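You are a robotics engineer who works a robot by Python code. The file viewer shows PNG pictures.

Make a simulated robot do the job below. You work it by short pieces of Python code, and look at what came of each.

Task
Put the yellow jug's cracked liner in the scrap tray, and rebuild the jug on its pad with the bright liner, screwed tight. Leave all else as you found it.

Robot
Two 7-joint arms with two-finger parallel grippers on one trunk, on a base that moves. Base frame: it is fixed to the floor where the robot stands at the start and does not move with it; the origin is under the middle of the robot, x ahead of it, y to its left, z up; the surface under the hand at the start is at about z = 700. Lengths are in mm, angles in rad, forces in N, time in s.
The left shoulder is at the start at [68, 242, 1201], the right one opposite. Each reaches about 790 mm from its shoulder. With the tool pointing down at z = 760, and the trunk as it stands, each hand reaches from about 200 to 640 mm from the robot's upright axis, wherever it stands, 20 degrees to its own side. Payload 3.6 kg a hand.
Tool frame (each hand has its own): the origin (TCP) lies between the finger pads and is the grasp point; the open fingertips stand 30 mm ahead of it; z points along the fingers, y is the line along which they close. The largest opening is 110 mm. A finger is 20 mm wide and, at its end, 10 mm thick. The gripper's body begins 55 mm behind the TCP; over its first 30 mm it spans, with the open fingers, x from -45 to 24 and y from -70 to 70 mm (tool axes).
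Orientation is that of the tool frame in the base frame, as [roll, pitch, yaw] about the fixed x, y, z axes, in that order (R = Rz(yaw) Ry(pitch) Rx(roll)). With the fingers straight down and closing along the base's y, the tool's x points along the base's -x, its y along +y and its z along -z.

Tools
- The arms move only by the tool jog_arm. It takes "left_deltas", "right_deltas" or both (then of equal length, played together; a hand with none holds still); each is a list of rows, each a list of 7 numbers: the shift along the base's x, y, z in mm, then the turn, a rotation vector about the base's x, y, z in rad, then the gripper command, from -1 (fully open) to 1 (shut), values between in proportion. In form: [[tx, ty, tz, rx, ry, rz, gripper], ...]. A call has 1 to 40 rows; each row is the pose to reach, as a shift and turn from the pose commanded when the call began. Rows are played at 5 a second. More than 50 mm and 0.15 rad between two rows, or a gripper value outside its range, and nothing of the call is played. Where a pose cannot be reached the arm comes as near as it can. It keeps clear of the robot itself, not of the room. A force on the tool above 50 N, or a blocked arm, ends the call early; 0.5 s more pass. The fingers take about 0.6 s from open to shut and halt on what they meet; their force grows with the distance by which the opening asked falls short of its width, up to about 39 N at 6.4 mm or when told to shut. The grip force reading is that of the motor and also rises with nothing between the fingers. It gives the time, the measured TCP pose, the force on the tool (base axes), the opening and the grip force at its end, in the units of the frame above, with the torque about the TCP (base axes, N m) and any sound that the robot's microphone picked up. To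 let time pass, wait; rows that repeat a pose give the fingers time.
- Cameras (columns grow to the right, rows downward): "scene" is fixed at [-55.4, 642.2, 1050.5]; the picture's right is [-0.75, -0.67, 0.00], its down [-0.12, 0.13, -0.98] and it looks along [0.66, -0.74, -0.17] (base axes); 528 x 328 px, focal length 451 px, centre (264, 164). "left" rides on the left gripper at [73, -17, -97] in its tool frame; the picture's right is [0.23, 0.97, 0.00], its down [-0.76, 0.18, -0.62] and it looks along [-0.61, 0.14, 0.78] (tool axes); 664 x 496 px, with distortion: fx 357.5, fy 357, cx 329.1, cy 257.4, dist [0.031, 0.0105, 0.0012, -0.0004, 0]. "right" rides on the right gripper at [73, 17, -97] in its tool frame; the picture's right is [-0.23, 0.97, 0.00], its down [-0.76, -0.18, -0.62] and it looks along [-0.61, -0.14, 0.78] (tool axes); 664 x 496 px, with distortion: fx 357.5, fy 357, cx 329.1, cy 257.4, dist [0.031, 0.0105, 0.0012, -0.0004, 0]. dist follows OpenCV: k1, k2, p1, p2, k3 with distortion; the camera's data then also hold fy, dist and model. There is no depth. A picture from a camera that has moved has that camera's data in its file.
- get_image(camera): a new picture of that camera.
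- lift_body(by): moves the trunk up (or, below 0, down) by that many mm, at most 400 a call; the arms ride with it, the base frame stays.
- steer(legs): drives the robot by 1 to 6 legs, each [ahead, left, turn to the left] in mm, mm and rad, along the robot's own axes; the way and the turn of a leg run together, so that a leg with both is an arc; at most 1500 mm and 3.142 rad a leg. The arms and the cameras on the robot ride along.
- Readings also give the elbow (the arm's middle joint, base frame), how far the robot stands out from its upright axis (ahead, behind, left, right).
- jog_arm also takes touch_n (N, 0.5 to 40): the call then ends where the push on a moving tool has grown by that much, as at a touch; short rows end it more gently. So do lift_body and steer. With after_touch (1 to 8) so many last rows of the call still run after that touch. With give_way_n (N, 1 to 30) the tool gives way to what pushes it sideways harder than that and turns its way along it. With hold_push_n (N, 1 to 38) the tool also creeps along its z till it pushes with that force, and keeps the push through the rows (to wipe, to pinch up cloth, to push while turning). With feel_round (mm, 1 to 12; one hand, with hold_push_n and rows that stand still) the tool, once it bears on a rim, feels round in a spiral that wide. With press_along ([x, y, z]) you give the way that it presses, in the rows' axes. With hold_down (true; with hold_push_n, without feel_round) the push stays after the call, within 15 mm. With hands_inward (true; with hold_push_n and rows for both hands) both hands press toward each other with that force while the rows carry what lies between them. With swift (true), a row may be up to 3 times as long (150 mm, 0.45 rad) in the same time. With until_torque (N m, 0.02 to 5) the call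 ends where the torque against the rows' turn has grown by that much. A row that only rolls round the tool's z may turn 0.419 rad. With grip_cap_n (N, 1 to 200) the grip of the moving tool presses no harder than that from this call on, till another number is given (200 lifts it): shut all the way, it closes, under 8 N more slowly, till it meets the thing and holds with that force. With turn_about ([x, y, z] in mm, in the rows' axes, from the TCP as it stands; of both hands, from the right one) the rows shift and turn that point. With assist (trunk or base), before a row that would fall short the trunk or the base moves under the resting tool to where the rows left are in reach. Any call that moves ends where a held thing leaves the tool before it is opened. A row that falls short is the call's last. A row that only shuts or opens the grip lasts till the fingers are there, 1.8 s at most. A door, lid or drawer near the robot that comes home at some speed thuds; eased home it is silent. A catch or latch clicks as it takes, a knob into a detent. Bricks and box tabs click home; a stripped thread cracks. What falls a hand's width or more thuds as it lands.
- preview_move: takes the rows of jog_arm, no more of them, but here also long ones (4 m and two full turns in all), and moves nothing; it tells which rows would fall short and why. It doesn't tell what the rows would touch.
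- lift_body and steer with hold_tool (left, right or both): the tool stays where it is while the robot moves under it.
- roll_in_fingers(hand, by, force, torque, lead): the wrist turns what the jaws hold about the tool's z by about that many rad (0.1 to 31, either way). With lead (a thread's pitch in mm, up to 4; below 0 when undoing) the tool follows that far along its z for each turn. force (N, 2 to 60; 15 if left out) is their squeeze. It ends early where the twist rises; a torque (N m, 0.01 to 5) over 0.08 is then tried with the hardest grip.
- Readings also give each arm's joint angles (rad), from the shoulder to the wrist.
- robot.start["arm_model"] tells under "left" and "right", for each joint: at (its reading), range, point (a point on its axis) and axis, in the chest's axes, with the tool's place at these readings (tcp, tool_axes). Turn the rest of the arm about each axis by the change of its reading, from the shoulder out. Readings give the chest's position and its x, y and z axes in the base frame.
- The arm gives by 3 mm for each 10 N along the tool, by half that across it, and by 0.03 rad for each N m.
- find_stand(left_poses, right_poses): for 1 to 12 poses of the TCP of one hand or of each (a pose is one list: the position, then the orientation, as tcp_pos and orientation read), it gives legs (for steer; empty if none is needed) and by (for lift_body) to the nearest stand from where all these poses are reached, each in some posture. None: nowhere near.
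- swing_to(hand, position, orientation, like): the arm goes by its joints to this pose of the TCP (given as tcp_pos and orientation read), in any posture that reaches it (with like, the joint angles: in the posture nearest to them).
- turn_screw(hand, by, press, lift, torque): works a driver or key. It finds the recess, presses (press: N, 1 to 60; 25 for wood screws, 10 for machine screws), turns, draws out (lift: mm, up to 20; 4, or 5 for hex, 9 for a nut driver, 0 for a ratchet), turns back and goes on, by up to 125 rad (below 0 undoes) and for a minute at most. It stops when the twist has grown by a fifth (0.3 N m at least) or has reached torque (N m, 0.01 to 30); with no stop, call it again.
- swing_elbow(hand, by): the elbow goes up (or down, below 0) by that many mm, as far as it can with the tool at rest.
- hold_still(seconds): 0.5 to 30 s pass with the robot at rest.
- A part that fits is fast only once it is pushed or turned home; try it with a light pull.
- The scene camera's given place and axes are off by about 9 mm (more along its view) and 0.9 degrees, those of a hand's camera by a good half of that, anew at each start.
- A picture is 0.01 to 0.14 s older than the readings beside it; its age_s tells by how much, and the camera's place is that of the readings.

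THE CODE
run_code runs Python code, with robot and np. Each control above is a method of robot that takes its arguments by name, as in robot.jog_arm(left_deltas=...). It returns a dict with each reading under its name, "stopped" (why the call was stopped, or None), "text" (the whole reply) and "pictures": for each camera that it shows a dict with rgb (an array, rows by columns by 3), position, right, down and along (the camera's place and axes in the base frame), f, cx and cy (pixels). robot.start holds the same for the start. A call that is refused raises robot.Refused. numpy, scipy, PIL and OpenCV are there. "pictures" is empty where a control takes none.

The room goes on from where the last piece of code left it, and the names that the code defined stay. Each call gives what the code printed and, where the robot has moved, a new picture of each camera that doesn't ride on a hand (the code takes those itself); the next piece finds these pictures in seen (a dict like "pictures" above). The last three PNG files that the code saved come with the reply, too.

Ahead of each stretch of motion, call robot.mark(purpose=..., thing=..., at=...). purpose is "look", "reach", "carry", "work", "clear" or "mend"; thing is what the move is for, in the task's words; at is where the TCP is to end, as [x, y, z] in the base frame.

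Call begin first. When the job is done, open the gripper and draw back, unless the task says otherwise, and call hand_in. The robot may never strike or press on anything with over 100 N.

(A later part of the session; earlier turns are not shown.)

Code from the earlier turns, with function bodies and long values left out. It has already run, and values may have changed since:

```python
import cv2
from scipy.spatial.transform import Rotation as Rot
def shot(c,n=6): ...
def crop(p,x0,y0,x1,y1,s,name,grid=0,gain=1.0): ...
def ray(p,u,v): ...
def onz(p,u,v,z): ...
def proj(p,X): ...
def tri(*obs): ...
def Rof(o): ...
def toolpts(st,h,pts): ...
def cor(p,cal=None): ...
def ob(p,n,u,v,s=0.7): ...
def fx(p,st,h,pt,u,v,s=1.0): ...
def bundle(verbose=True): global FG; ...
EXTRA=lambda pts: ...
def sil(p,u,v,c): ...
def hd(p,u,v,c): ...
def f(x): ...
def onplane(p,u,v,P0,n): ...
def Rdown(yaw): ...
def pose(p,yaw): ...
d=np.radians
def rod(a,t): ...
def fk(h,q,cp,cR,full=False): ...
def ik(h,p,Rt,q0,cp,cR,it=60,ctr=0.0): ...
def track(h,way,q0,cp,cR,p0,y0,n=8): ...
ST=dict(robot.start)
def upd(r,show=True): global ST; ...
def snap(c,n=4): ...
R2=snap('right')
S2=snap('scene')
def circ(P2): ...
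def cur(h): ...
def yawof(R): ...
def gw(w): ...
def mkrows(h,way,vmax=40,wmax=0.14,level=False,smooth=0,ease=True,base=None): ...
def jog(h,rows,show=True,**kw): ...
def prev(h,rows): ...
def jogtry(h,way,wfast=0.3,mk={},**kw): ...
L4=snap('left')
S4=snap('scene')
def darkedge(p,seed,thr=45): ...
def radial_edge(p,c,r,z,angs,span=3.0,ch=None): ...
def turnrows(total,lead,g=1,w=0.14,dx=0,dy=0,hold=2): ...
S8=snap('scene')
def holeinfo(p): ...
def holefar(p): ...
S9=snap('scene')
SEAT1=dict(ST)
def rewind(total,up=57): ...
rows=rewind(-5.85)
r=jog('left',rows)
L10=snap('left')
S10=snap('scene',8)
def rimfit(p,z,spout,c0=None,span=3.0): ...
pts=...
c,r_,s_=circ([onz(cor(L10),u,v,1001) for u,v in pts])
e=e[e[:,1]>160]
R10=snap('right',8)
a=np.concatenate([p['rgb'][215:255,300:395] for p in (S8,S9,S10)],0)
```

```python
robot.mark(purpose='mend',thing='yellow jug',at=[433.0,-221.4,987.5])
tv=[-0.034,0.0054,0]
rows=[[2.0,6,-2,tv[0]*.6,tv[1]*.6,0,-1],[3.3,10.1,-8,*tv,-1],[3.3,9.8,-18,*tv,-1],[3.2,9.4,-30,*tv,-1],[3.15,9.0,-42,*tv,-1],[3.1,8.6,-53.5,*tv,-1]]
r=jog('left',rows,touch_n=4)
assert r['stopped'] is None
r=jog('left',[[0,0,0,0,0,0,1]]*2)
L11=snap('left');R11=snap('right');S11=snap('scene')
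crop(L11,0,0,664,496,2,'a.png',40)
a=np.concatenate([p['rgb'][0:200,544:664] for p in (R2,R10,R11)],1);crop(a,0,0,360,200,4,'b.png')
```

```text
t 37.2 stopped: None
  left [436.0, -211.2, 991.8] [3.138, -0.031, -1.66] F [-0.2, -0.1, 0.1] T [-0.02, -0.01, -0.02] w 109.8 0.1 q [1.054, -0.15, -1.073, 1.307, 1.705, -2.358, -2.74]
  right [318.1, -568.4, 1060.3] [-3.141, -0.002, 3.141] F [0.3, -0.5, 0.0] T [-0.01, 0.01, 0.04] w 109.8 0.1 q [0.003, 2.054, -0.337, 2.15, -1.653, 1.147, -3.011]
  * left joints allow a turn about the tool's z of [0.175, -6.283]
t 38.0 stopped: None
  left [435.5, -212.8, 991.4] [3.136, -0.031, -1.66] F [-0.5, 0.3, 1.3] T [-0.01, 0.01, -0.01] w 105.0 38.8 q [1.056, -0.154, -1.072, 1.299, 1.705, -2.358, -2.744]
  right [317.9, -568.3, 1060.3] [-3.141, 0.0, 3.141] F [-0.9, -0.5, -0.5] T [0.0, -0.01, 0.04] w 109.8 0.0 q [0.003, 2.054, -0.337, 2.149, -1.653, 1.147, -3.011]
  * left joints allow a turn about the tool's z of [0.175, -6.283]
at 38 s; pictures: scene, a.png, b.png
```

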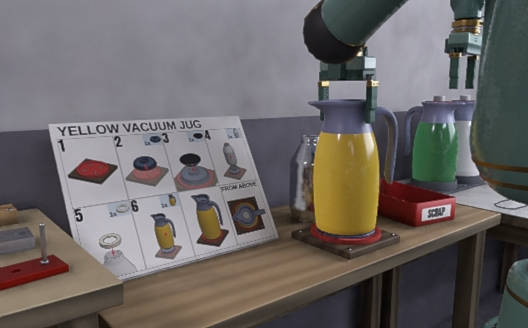

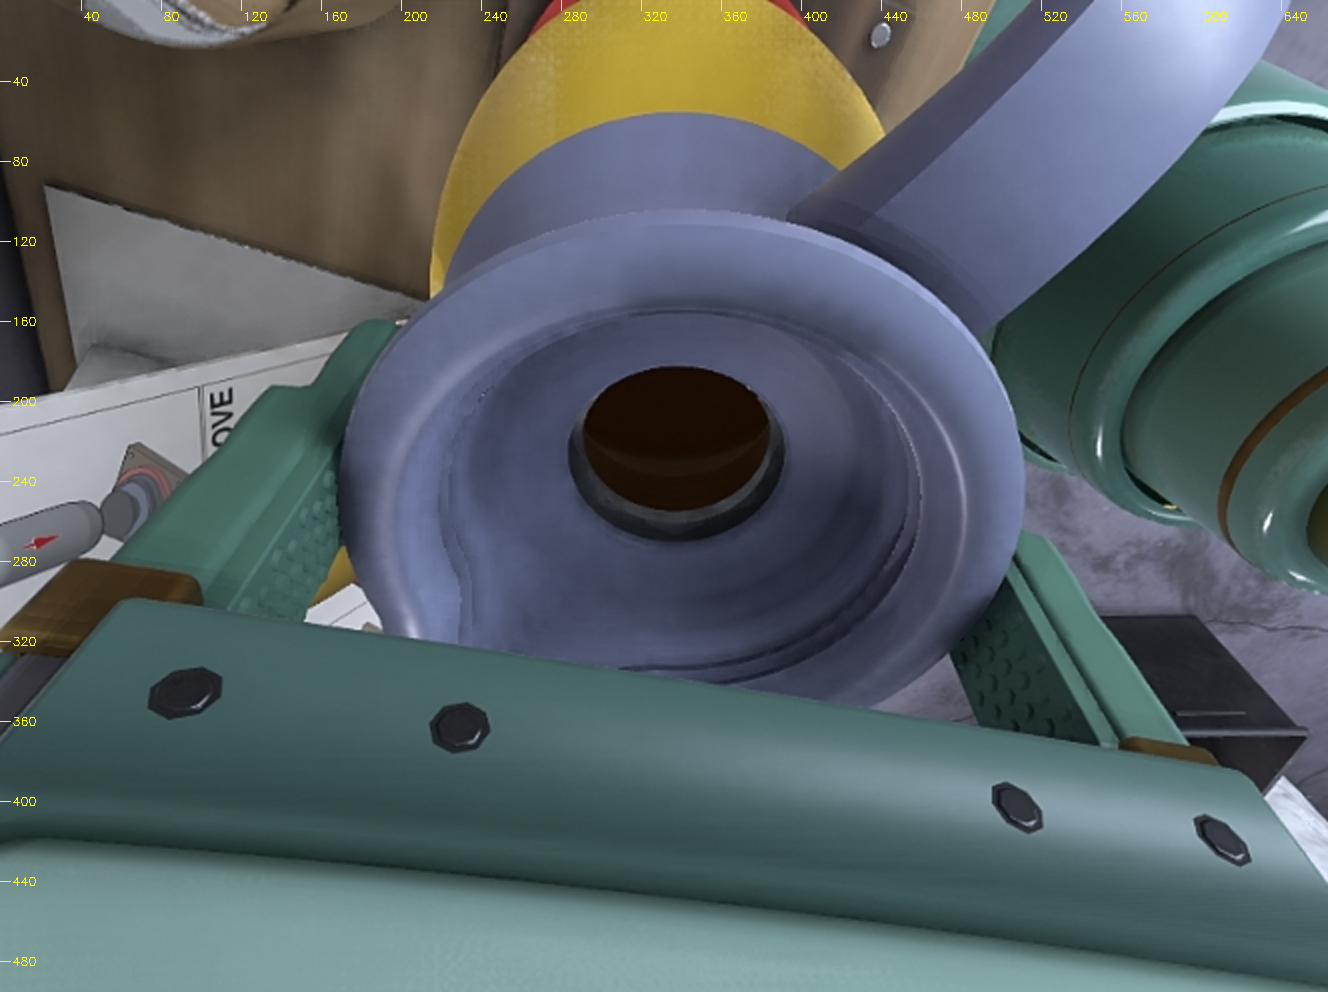

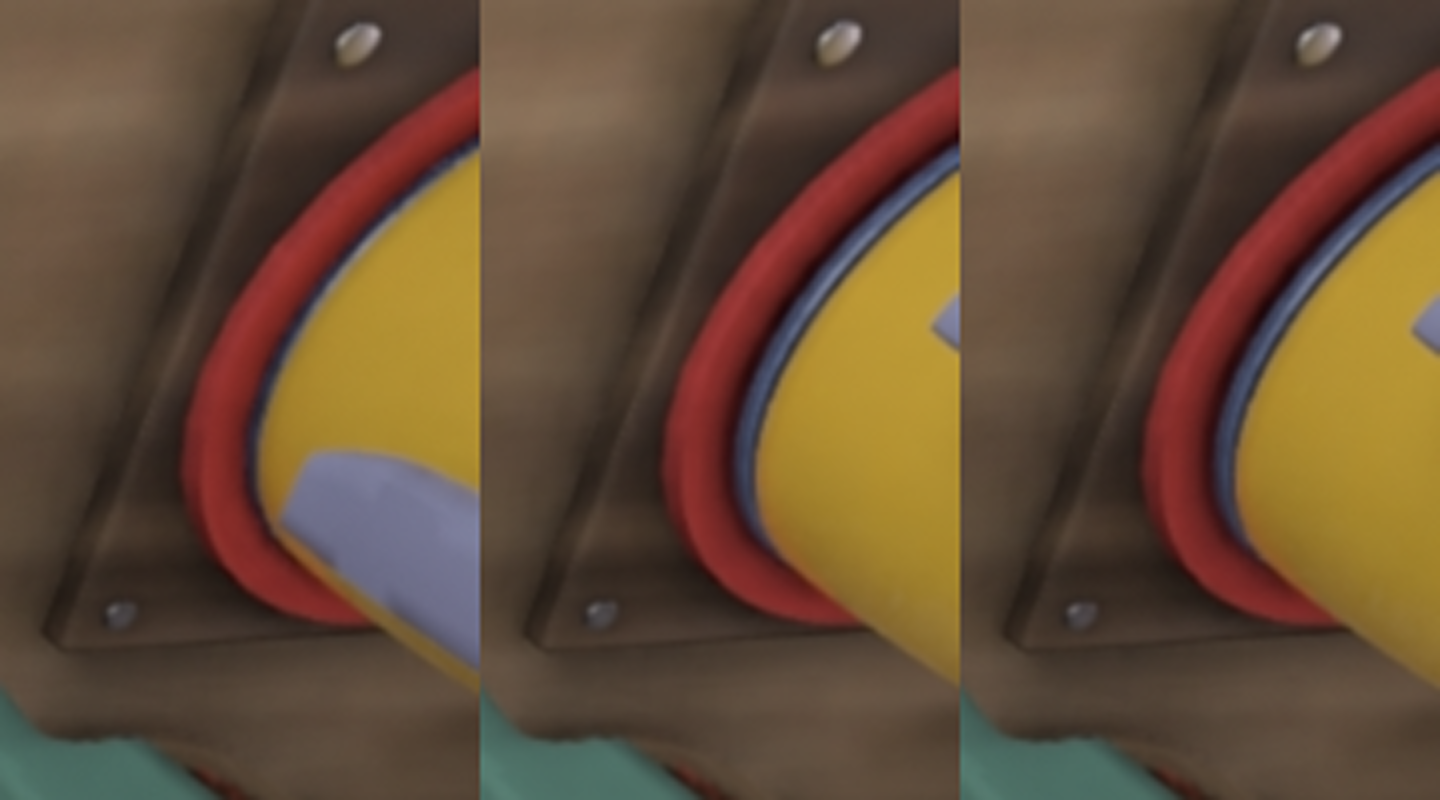

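```python
def rv(t,a): return [float(v) for v in (Rot.from_rotvec([0,0,a])*Rot.from_rotvec(t)).as_rotvec()]
tb=np.array([0.032,-0.0045,0])
rows=[[-0.8,-3,2,*rv(tb*.33,0),1],[-1.7,-6,3,*rv(tb*.67,0),1],[-2.6,-9.2,3.4,*rv(tb,-0.02),1],[-2.6,-9.2,3.4,*rv(tb,-0.11),1],[-2.6,-9.2,3.2,*rv(tb,-0.2),1],[-2.6,-9.2,1,*rv(tb,-0.2),1],[-2.6,-9.2,-1.2,*rv(tb,-0.2),1]]+[[-2.6,-9.2,-2.8,*rv(tb,-0.2),1]]*3
r=jog('left',rows);print(r['left_mean force'])
L12=snap('left');R12=snap('right');S12=snap('scene')
a=np.concatenate([p['rgb'][0:200,544:664] for p in (R2,R10,R12)],1);crop(a,0,0,360,200,4,'b.png')
a=np.concatenate([p['rgb'][215:255,300:395] for p in (S8,S10,S12)],0);crop(a,0,0,95,120,8,'a.png',gain=1.4)
```

```text
t 40.0 stopped: None
  left [433.6, -221.9, 990.1] [-3.138, -0.002, -1.861] F [-1.6, 1.5, 3.1] T [0.01, 0.05, -0.05] w 105.0 38.8 q [1.061, -0.194, -1.087, 1.258, 1.686, -2.37, -2.929]
  right [317.8, -568.2, 1060.3] [-3.141, 0.0, 3.141] F [-0.3, -0.1, -0.3] T [0.0, 0.0, 0.02] w 109.8 0.1 q [0.002, 2.054, -0.337, 2.149, -1.653, 1.147, -3.011]
  * left joints allow a turn about the tool's z of [0.0, -6.109]
[-0.67, 1.25, 3.1]
at 40 s; pictures: scene, b.png, a.png
```

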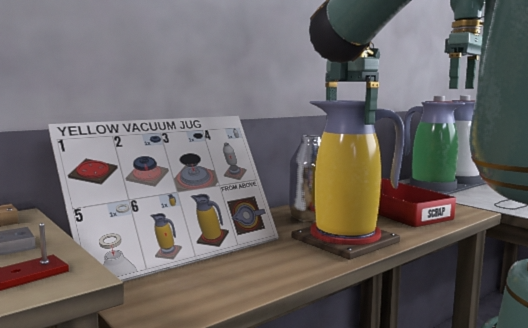

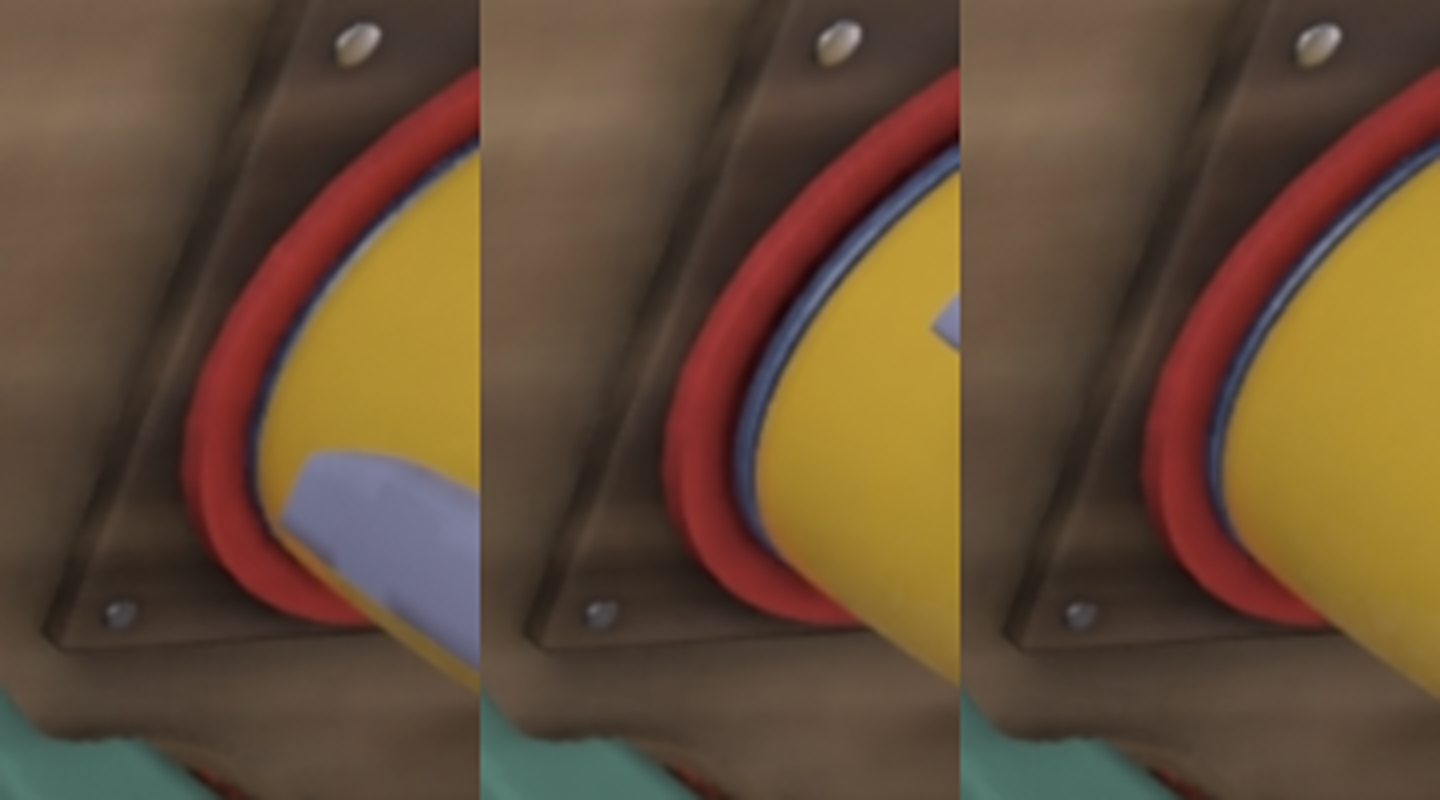

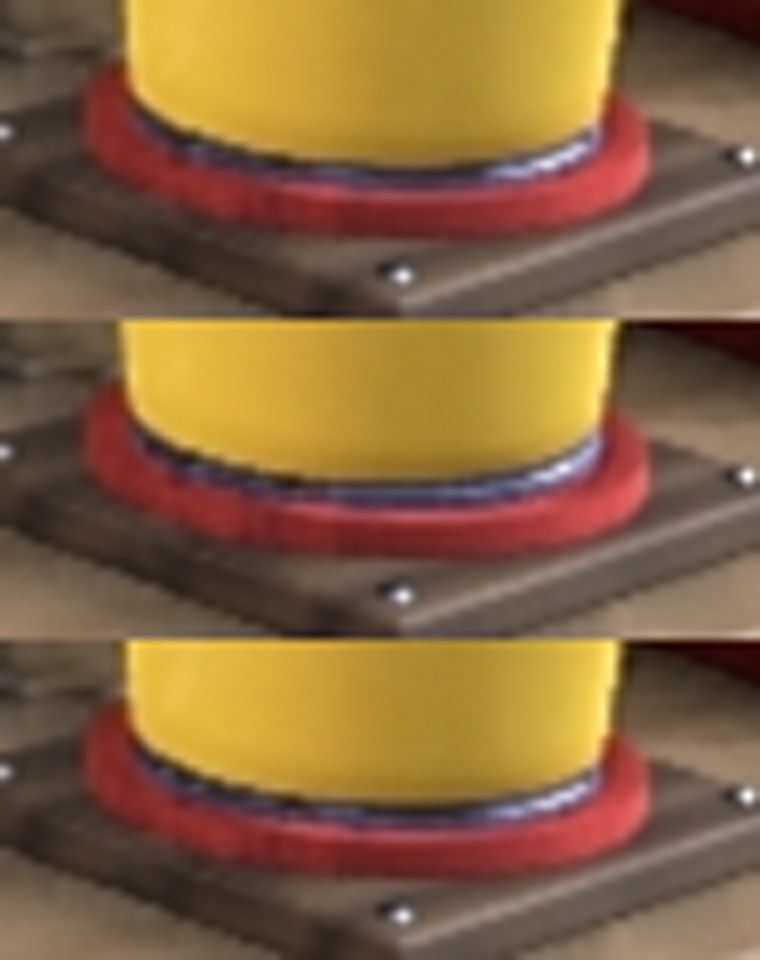

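```python
robot.mark(purpose='work',thing='yellow jug',at=[433.2,-221.4,993.5])
def holefar2(p,v0=225,v1=275):
    g=p['rgb'][:,328:346,2].astype(float).mean(1);seg=g[v0:v1];i=np.argmax(seg>22);return round(v0+i-1+(22-seg[i-1])/(seg[i]-seg[i-1]),2)
r=jog('left',turnrows(5.6,4.6,dx=-0.3,dy=0.5)[:40] if len(turnrows(5.6,4.6))<=40 else turnrows(5.2,4.6,dx=-0.3,dy=0.5,w=0.148,hold=2),until_torque=1.0)
print(r['text'][:330])
L13=snap('left');R13=snap('right');S13=snap('scene')
for p in (L11,L12,L13): print(holefar2(p),p['st']['left_tcp_pos'])
a=np.concatenate([p['rgb'][0:200,544:664] for p in (R2,R12,R13)],1);crop(a,0,0,360,200,4,'b.png')
crop(L13,0,0,664,496,2,'a.png',40)
```

```text
t 47.9 stopped: None
  left [433.4, -221.5, 992.9] [-3.137, 0.0, -2.945] F [1.5, -0.1, 4.3] T [-0.03, 0.01, -0.14] w 105.0 39.4 q [1.332, -0.108, -1.447, 1.265, 1.869, -1.976, 2.19]
  right [318.1, -568.3, 1060.3] [-3.141, -0.002, 3.141] F [0.3, 0.5, -0.4] T [0.01, -0.01, 0.0] w 109.8 0.1 q [0.003, 2.054, -0.337, 2.15, -1.653, 1.147, -3.011]
  * left joints allow a turn about the tool's z of [5.236, -0.873]
time_s: 47.9
left_tcp_pos: [433.4, -221.5, 992.9]
left_orientation: [-3.137, 0.0, -2.945]
left_ft_force: [1.5, -0.1, 4.3]
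left_mean force: [1.79, 0.11, 2.76]
left_ft_torque: [-0.03, 0.01, -0.14]
left_width: 105.0
left_finger_force: 39.4
left_joint angles: [1.332, -0.108, -1.447, 1.265, 1.869, -1.976, 2.19]
left_elbow: [345.0, 57
254.45 [435.5, -212.8, 991.4]
254.88 [433.6, -221.9, 990.1]
251.15 [433.4, -221.5, 992.9]
at 48 s; pictures: scene, b.png, a.png
```

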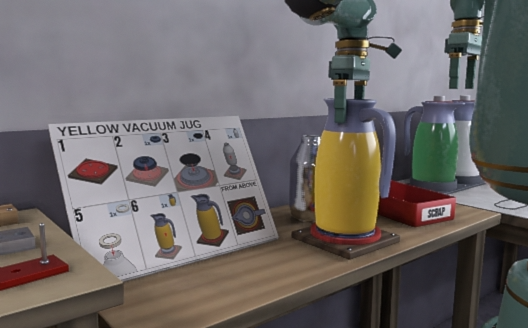

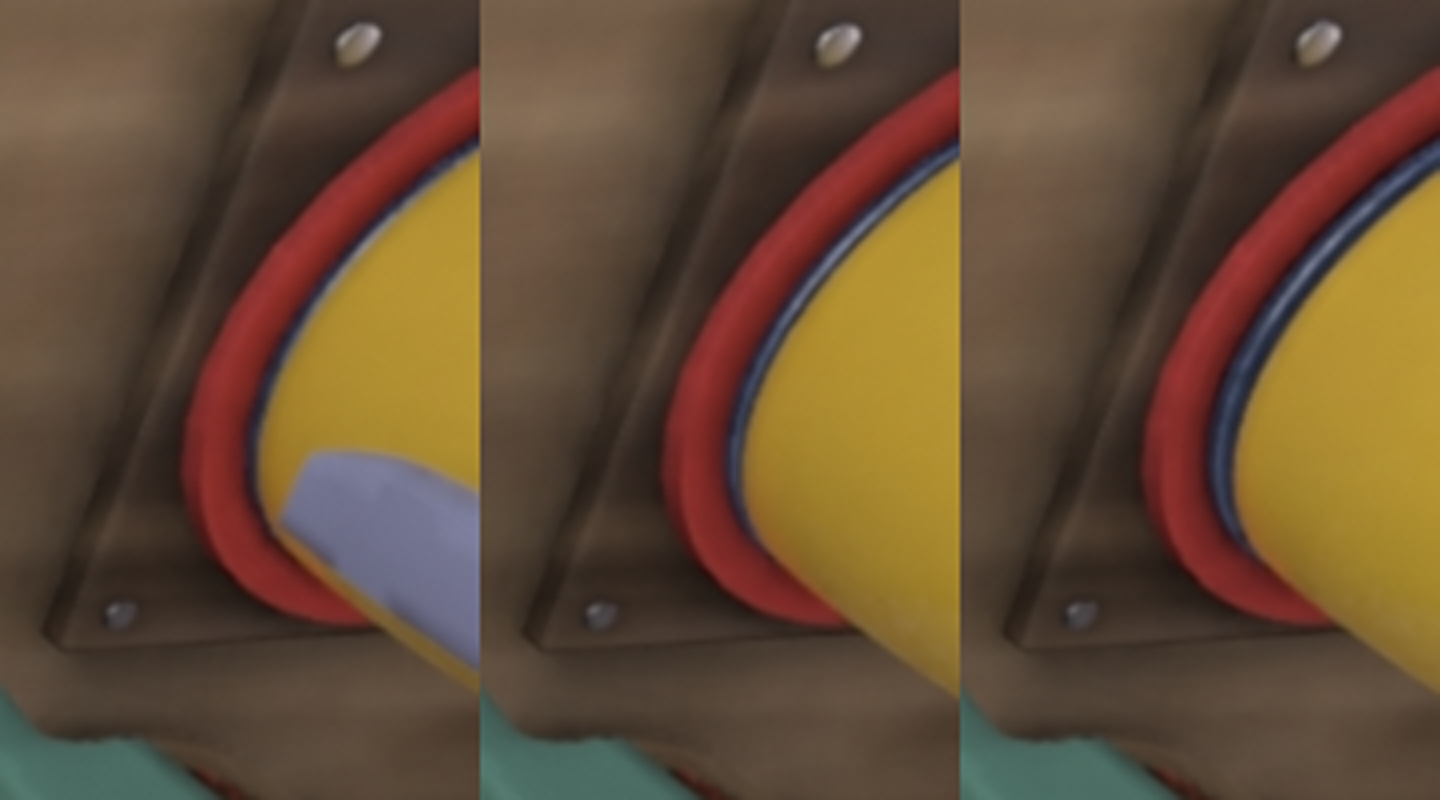

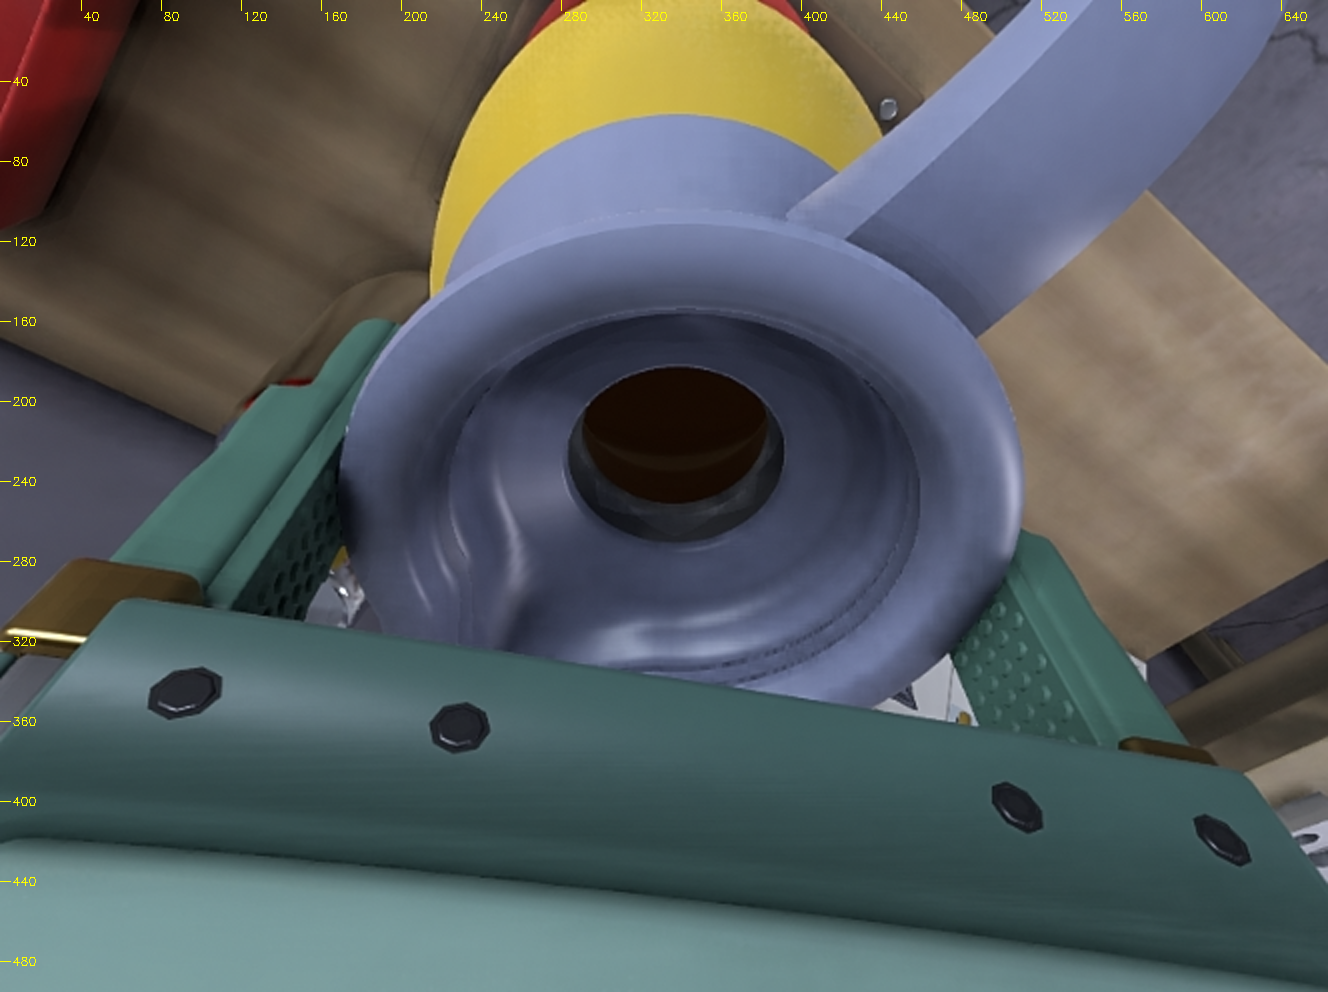

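```python
def unwrap(p,angs,r,z0,z1,c=(433.2,-221.5),dz=0.1):
    zs=np.arange(z1,z0,-dz);A,Z=np.meshgrid(angs,zs)
    X=np.c_[c[0]+r*np.cos(A.ravel()),c[1]+r*np.sin(A.ravel()),Z.ravel()]
    q=dict(cor(R2 if p['cam']=='right' and p.get('fix',True) else p));uv=proj(q,X).astype(np.float32)
    return cv2.remap(p['rgb'],uv[:,0].reshape(A.shape),uv[:,1].reshape(A.shape),cv2.INTER_CUBIC)
ims=[unwrap(p,d(np.arange(-175,-55,0.12)),65,718,745,dz=0.12) for p in (R2,R10,R12,R13)]
crop(np.concatenate(ims,0),0,0,1000,2000,1,'a.png',gain=1.4)
ims=[unwrap(p,d(np.arange(45,195,0.15)),65,718,745,dz=0.15) for p in (S2,S8,S10,S12,S13)]
crop(np.concatenate(ims,0),0,0,1000,2000,1,'b.png',gain=1.6)
```

```text
at 48 s; pictures: a.png, b.png
```

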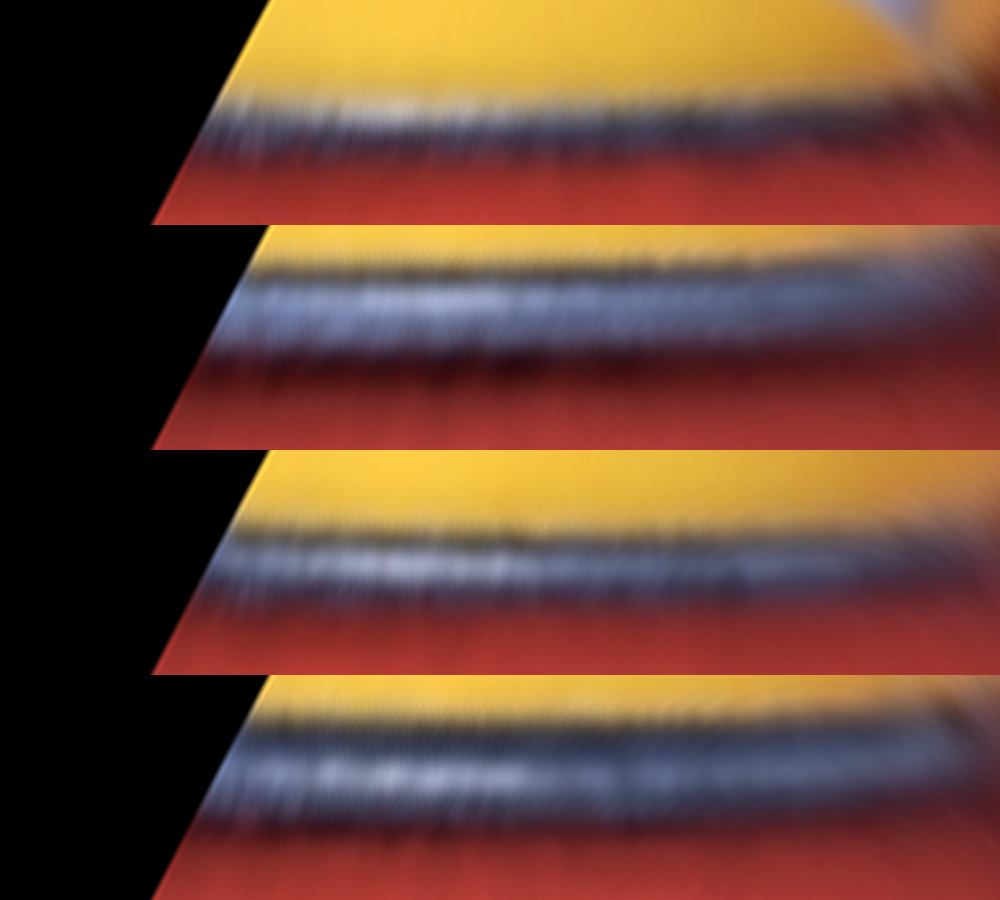

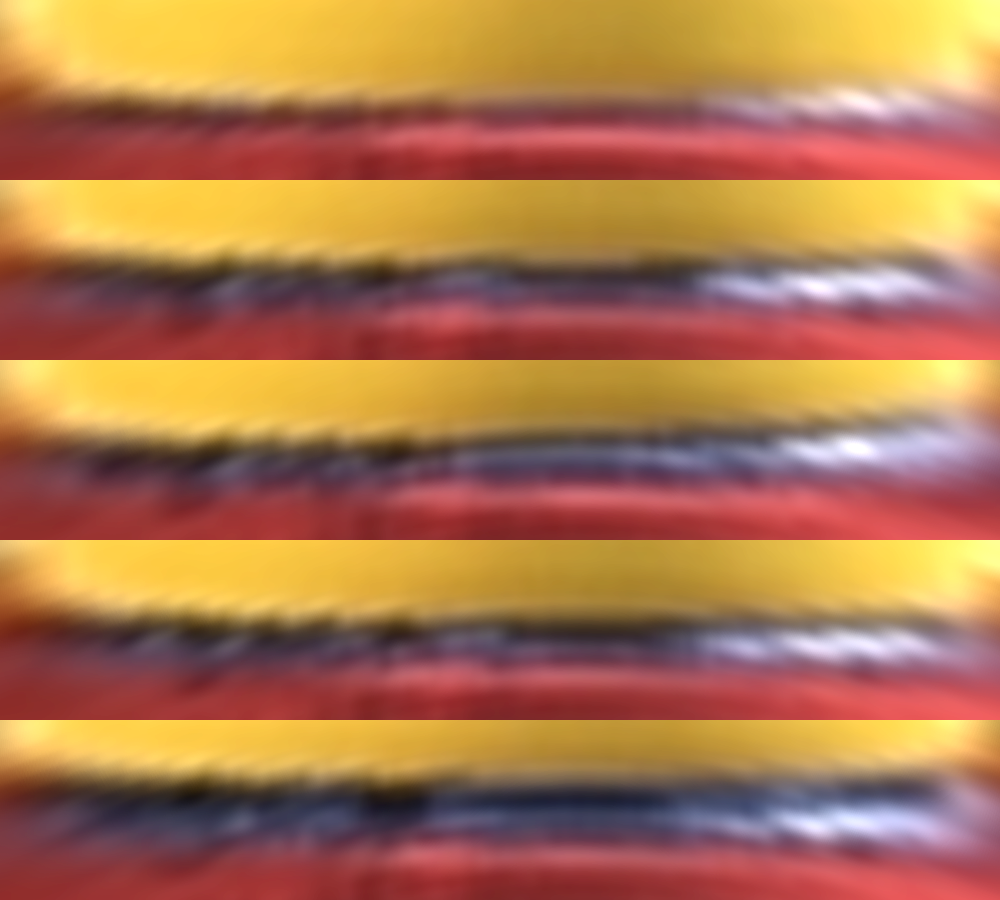

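```python
rows=turnrows(0.65,4.0,dx=0.2,hold=0)
last=rows[-1]
r=jog('left',rows+[[0.2,0,last[2]+z,0,0,0.65,1] for z in (1.5,3.2,3.2,3.2,3.2)],until_torque=1.0)
print(r.get('left_mean force'))
L14=snap('left');R14=snap('right');S14=snap('scene')
for p in (L12,L13,L14): print(holefar2(p),p['st']['left_tcp_pos'])
ims=[unwrap(p,d(np.arange(-175,-55,0.12)),65,718,745,dz=0.12) for p in (R2,R12,R13,R14)]
crop(np.concatenate(ims,0),0,0,1000,2000,1,'a.png',gain=1.4)
```

```text
t 50.4 stopped: None
  left [433.2, -221.4, 993.2] [-3.138, -0.005, -2.295] F [-0.9, 0.4, -4.7] T [0.01, 0.09, 0.01] w 105.0 39.4 q [1.389, -0.103, -1.524, 1.267, 1.909, -1.895, 2.82]
  right [318.3, -568.5, 1060.3] [-3.141, -0.002, 3.141] F [-0.2, 0.3, 0.1] T [-0.03, 0.0, 0.02] w 109.8 0.0 q [0.003, 2.054, -0.337, 2.15, -1.653, 1.147, -3.011]
  * left joints allow a turn about the tool's z of [5.934, -0.175]
[-0.28, -0.31, -4.39]
254.88 [433.6, -221.9, 990.1]
251.15 [433.4, -221.5, 992.9]
249.83 [433.2, -221.4, 993.2]
at 50 s; pictures: scene, a.png
```

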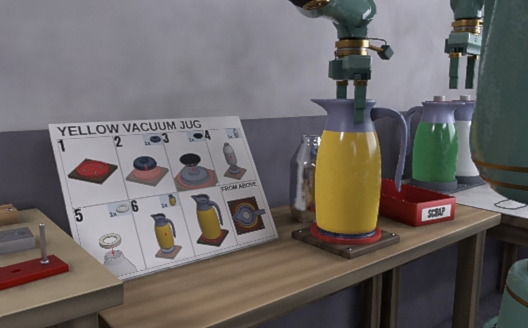

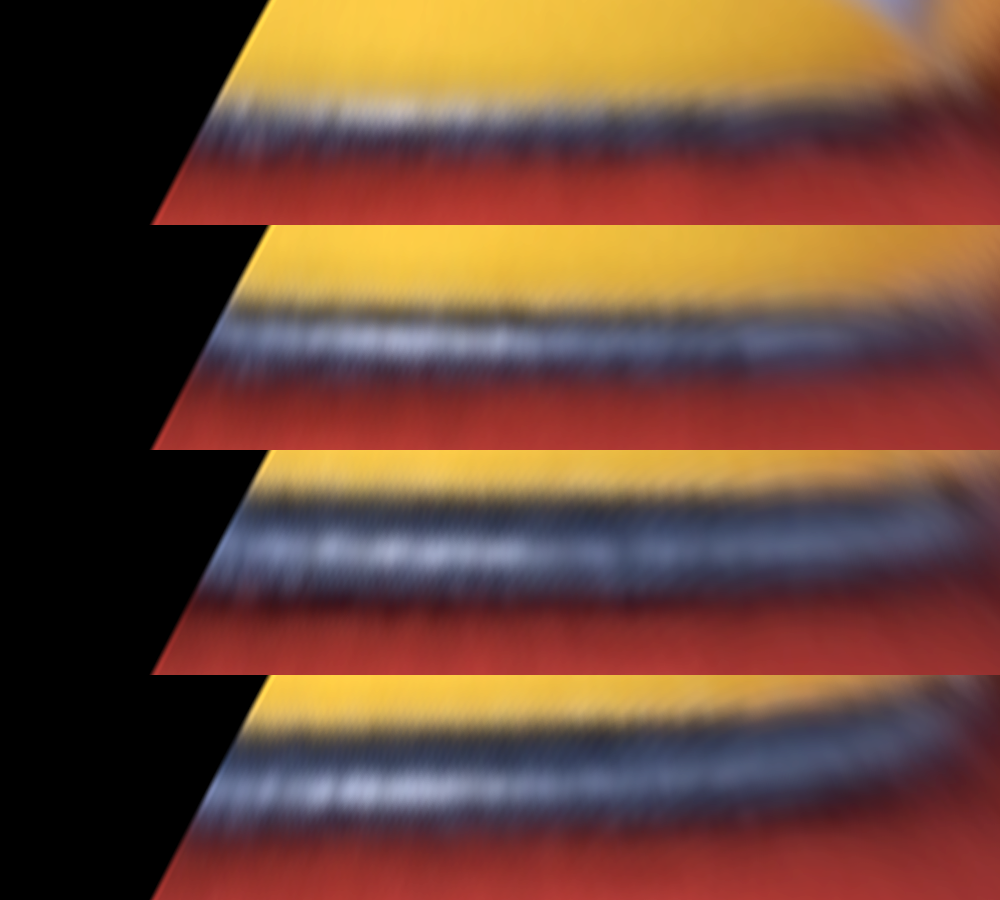

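```python
r=jog('left',[[0,0,-1.2,0,0,0,1],[0,0,-2.0,0,0,0,1],[0,0,-2.0,0,0,0,-1]])
SEAT2=dict(ST)
robot.mark(purpose='reach',thing='yellow jug',at=[433.2,-221.4,992])
def rewind(total,up=55):
    s=np.sign(total)
    rows=[[0,0,z,0,0,s*a,-1] for z,a in ((3,0.01),(9,0.03),(17,0.05),(26,0.08),(36,0.11),(46,0.14),(up-2,0.17),(up,0.29))]
    rem=total-rows[-1][5];n=int(np.ceil((abs(rem)-0.45)/0.40));st_=[0.28]+[(abs(rem)-0.45)/n]*n+[0.17]
    a=rows[-1][5]
    for s_ in st_:
        a+=s*s_;rows.append([0,0,up,0,0,float(a),-1])
    return [[float(v) for v in r] for r in rows]
r=jog('left',rewind(-4.05))
L15=snap('left');R15=snap('right')
crop(L15,0,0,664,496,2,'a.png',40)
SP=SEAT2['left_orientation'][2]+np.pi-d(26.5)
o=rimfit(L15,997.5+6.9,SP)
ims=[unwrap(p,d(np.arange(-175,-55,0.12)),65,718,745,dz=0.12) for p in (R2,R10,R14,R15)]
crop(np.concatenate(ims,0),0,0,1000,2000,1,'b.png',gain=1.4)
```

```text
t 51.3 stopped: None
  left [433.2, -221.1, 992.9] [-3.139, -0.005, -2.295] F [0.5, 0.3, -0.4] T [-0.04, 0.01, -0.01] w 110.1 0.0 q [1.389, -0.103, -1.524, 1.265, 1.909, -1.895, 2.819]
  right [318.0, -568.4, 1060.3] [-3.141, -0.002, 3.141] F [-0.1, 0.2, -0.2] T [0.0, -0.01, 0.03] w 109.8 0.0 q [0.002, 2.054, -0.337, 2.149, -1.653, 1.147, -3.011]
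  * left joints allow a turn about the tool's z of [5.934, -0.175]
t 55.6 stopped: None
  left [432.5, -220.5, 1049.2] [-3.137, 0.003, -0.064] F [-0.4, 0.3, 0.2] T [0.03, 0.02, 0.03] w 110.1 0.1 q [1.258, -0.161, -1.171, 1.3, 1.958, -2.4, -0.997]
  right [318.1, -568.4, 1060.3] [-3.141, 0.0, 3.141] F [0.5, -1.2, -0.4] T [-0.01, -0.02, -0.01] w 109.8 0.0 q [0.0, 2.054, -0.335, 2.149, -1.655, 1.147, -3.009]
  * left joints allow a turn about the tool's z of [2.094, -4.712]
rim [ 431.  -220.1] 53.7 0.08 33 offset base [-1.5  0.4] tool [-1.5 -0.3]
at 56 s; pictures: scene, a.png, b.png
```

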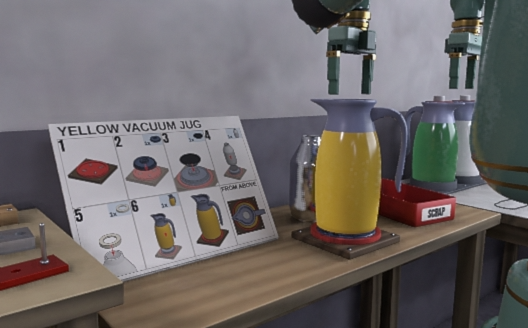

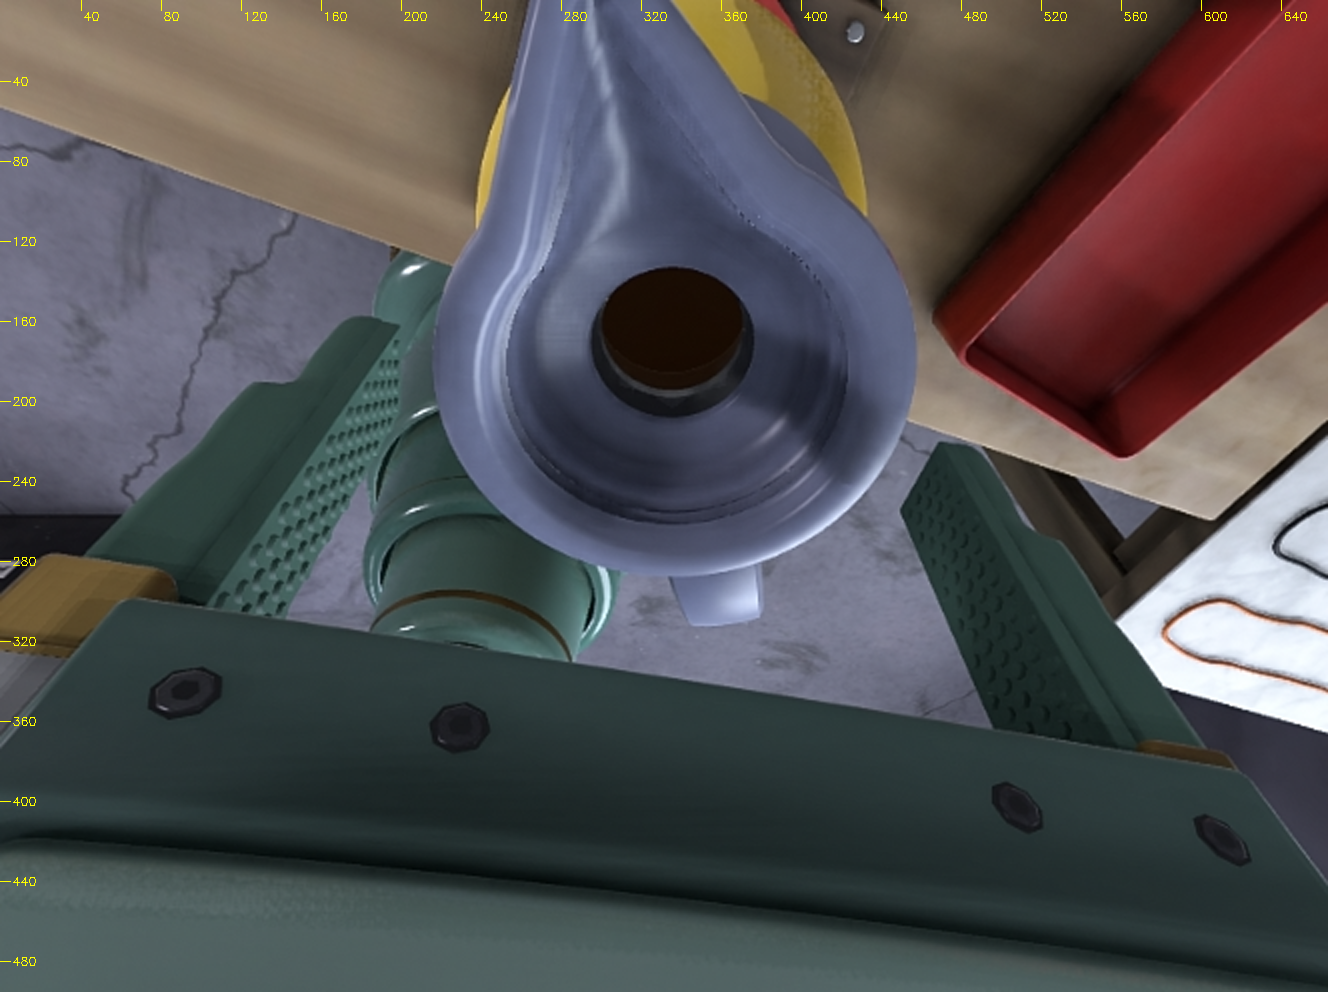

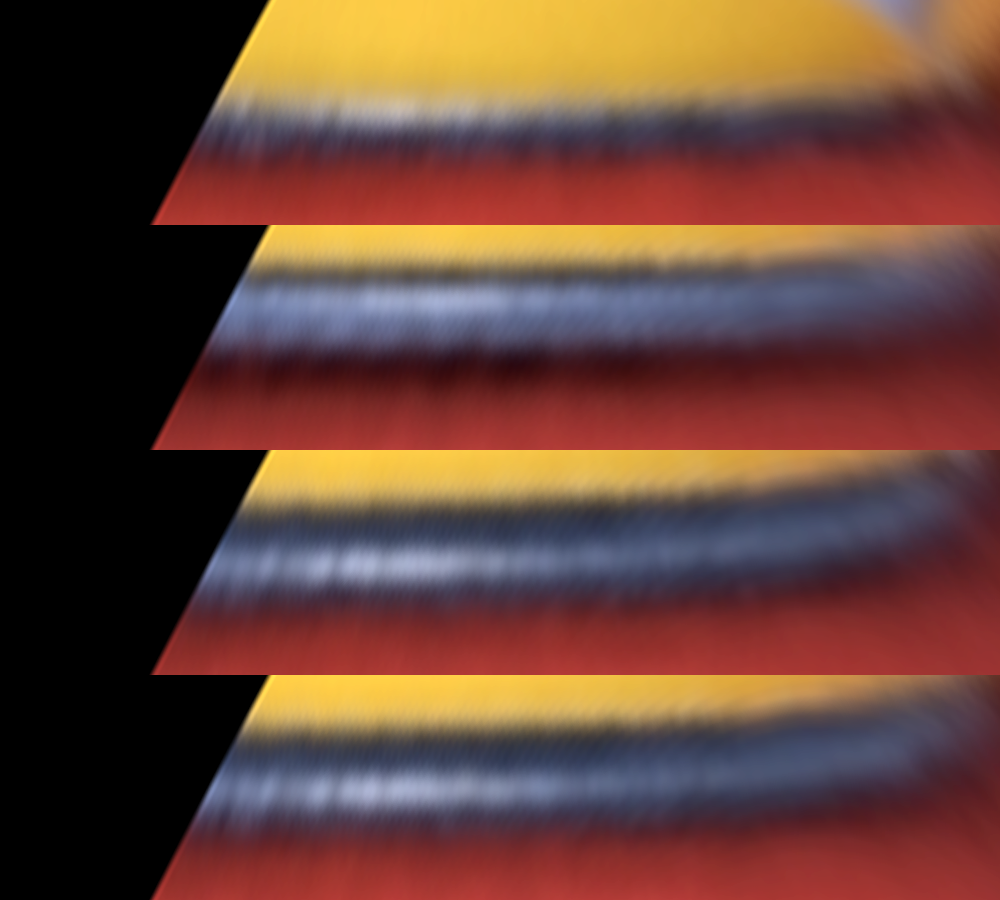

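```python
rows=[[-0.9,0.3,z,0,0,0,-1] for z in (-8,-20,-32,-44,-52,-57)]
r=jog('left',rows,touch_n=4)
assert r['stopped'] is None
r=jog('left',[[0,0,0,0,0,0,1]]*2)
L16=snap('left');G3=dict(ST)
robot.mark(purpose='work',thing='yellow jug',at=[433.2,-221.4,996])
r=jog('left',turnrows(3.75,4.0,dx=1.0,dy=-0.7,w=0.148),until_torque=1.0);print(r.get('left_mean force'))
L17=snap('left');R17=snap('right');F3=dict(ST)
print(r['text'][-600:])
for p in (L16,L17): print(holefar2(p),p['st']['left_tcp_pos'])
crop(L17,0,0,664,496,2,'a.png',40)
ims=[unwrap(p,d(np.arange(-175,-55,0.12)),65,718,748,dz=0.12) for p in (R2,R15,R17)]
crop(np.concatenate(ims,0),0,0,1000,2000,1,'b.png',gain=1.4)
```

```text
t 58.2 stopped: None
  left [432.1, -220.9, 991.9] [-3.137, 0.003, -0.063] F [0.8, 0.2, 0.3] T [0.0, 0.0, 0.04] w 110.1 0.1 q [1.127, -0.164, -1.176, 1.264, 1.745, -2.288, -1.131]
  right [318.1, -568.4, 1060.3] [-3.141, -0.002, 3.141] F [0.3, 0.1, -0.6] T [-0.03, 0.01, -0.01] w 109.8 0.1 q [0.0, 2.054, -0.335, 2.149, -1.655, 1.147, -3.009]
  * left joints allow a turn about the tool's z of [1.92, -4.189]
t 59.2 stopped: None
  left [432.5, -221.1, 992.2] [-3.139, -0.005, -0.062] F [0.9, -2.1, 0.7] T [-0.02, -0.06, 0.02] w 104.5 38.9 q [1.127, -0.162, -1.178, 1.267, 1.742, -2.286, -1.129]
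  right [318.1, -568.7, 1060.2] [-3.141, 0.0, 3.141] F [-0.7, -0.3, -0.8] T [-0.02, 0.0, -0.02] w 109.8 0.0 q [0.0, 2.054, -0.335, 2.149, -1.655, 1.147, -3.009]
  * left joints allow a turn about the tool's z of [1.92, -4.189]
t 65.1 stopped: None
  left [433.0, -221.6, 995.5] [-3.135, -0.003, -2.594] F [1.6, -1.1, 0.9] T [-0.05, -0.01, -0.1] w 104.5 38.8 q [1.347, -0.106, -1.471, 1.264, 1.88, -1.946, 2.534]
  right [318.0, -568.5, 1060.2] [-3.141, -0.002, 3.141] F [-0.5, -0.2, 0.3] T [0.0, 0.0, 0.03] w 109.8 0.0 q [-0.005, 2.051, -0.333, 2.147, -1.658, 1.145, -3.007]
  * left joints allow a turn about the tool's z of [5.585, -0.524]
[1.17, -1.43, 1.63]
 -0.002, 3.141]
right_ft_force: [-0.5, -0.2, 0.3]
right_mean force: [-0.27, -0.17, -0.26]
right_ft_torque: [0.0, 0.0, 0.03]
right_width: 109.8
right_finger_force: 0.0
right_joint angles: [-0.005, 2.051, -0.333, 2.147, -1.658, 1.145, -3.007]
right_elbow: [84.9, -649.2, 1408.4]
left joints allow a turn about the tool's z of: [5.585, -0.524]
trunk travel left (down, up): [-387.0, 376.0]
robot x, y, heading: [2.7, -126.7, -0.002]
stands out: [490.0, 270.0, 300.0, 598.0]
chest position: [29.3, -125.2, 1274.9]
chest axes: [[0.9968, -0.0015, -0.0799], [0.0015, 1.0, 0.0003], [0.0799, -0.0004, 0.9968]]
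253.29 [432.5, -221.1, 992.2]
250.21 [433.0, -221.6, 995.5]
at 65 s; pictures: scene, a.png, b.png
```

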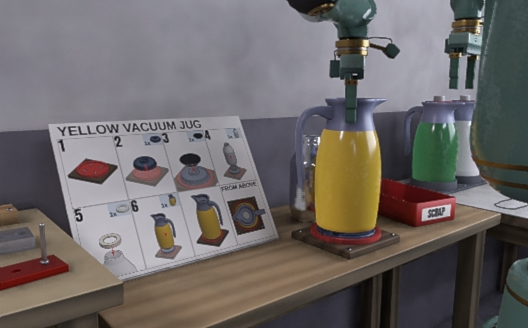

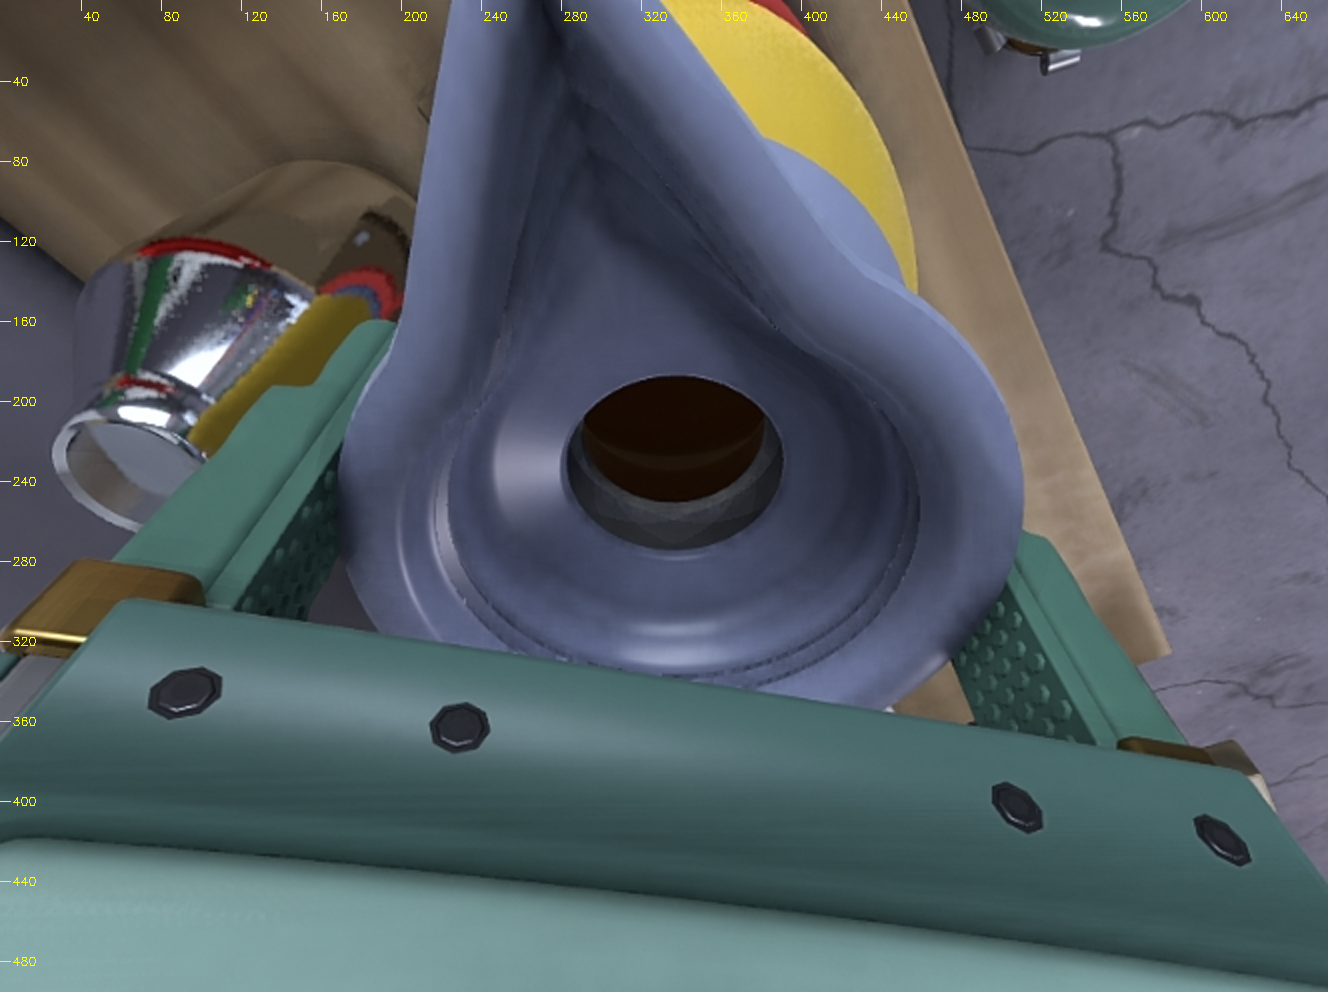

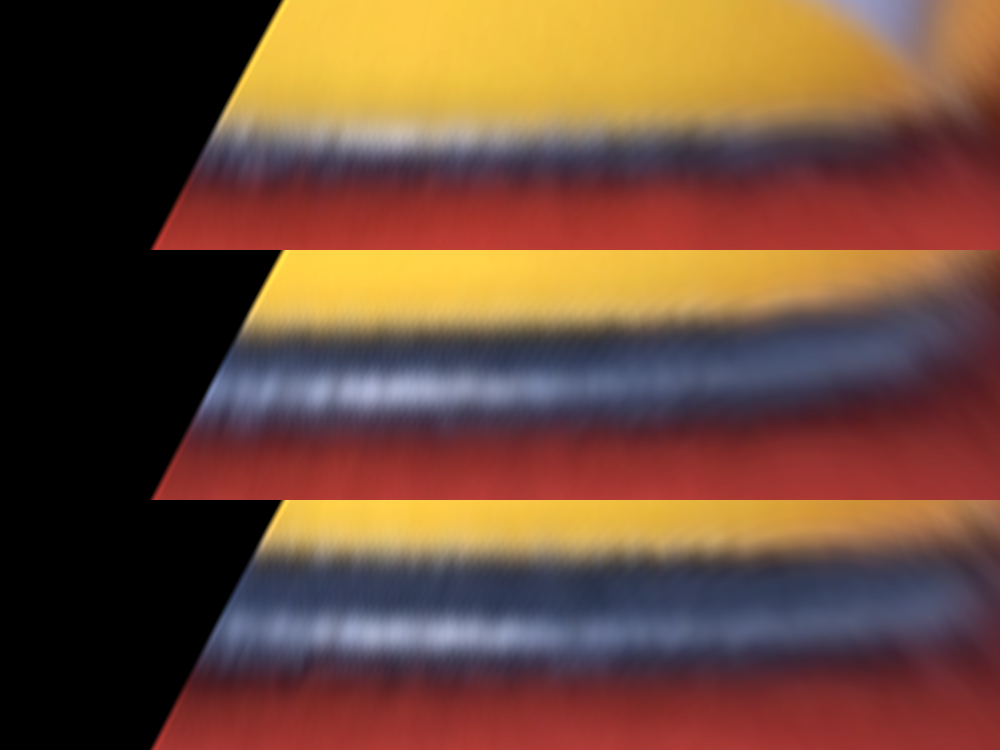

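```python
rows=turnrows(0.38,4.0,dx=0.0,hold=0)
last=rows[-1]
r=jog('left',rows+[[0,0,last[2]+z,0,0,0.38,1] for z in (1.5,3.0,3.0,3.0,3.0)],until_torque=1.0)
print(r.get('left_mean force'))
L18=snap('left');R18=snap('right')
for p in (L16,L17,L18): print(holefar2(p),p['st']['left_tcp_pos'])
ims=[unwrap(p,d(np.arange(-175,-55,0.12)),65,718,748,dz=0.12) for p in (R15,R17,R18)]
crop(np.concatenate(ims,0),0,0,1000,2000,1,'b.png',gain=1.4)
```

```text
t 67.2 stopped: None
  left [432.9, -222.2, 996.2] [-3.14, -0.006, -2.215] F [-0.1, -0.1, -4.4] T [-0.13, -0.11, -0.02] w 104.5 38.7 q [1.384, -0.105, -1.515, 1.264, 1.906, -1.902, 2.901]
  right [318.5, -568.5, 1060.3] [-3.141, -0.002, 3.141] F [0.0, 0.2, 0.5] T [0.0, 0.01, 0.0] w 109.8 0.0 q [-0.005, 2.051, -0.333, 2.149, -1.658, 1.145, -3.007]
  * left joints allow a turn about the tool's z of [5.934, -0.698]
[0.49, -0.28, -5.87]
253.29 [432.5, -221.1, 992.2]
250.21 [433.0, -221.6, 995.5]
250.1 [432.9, -222.2, 996.2]
at 67 s; pictures: scene, b.png
```

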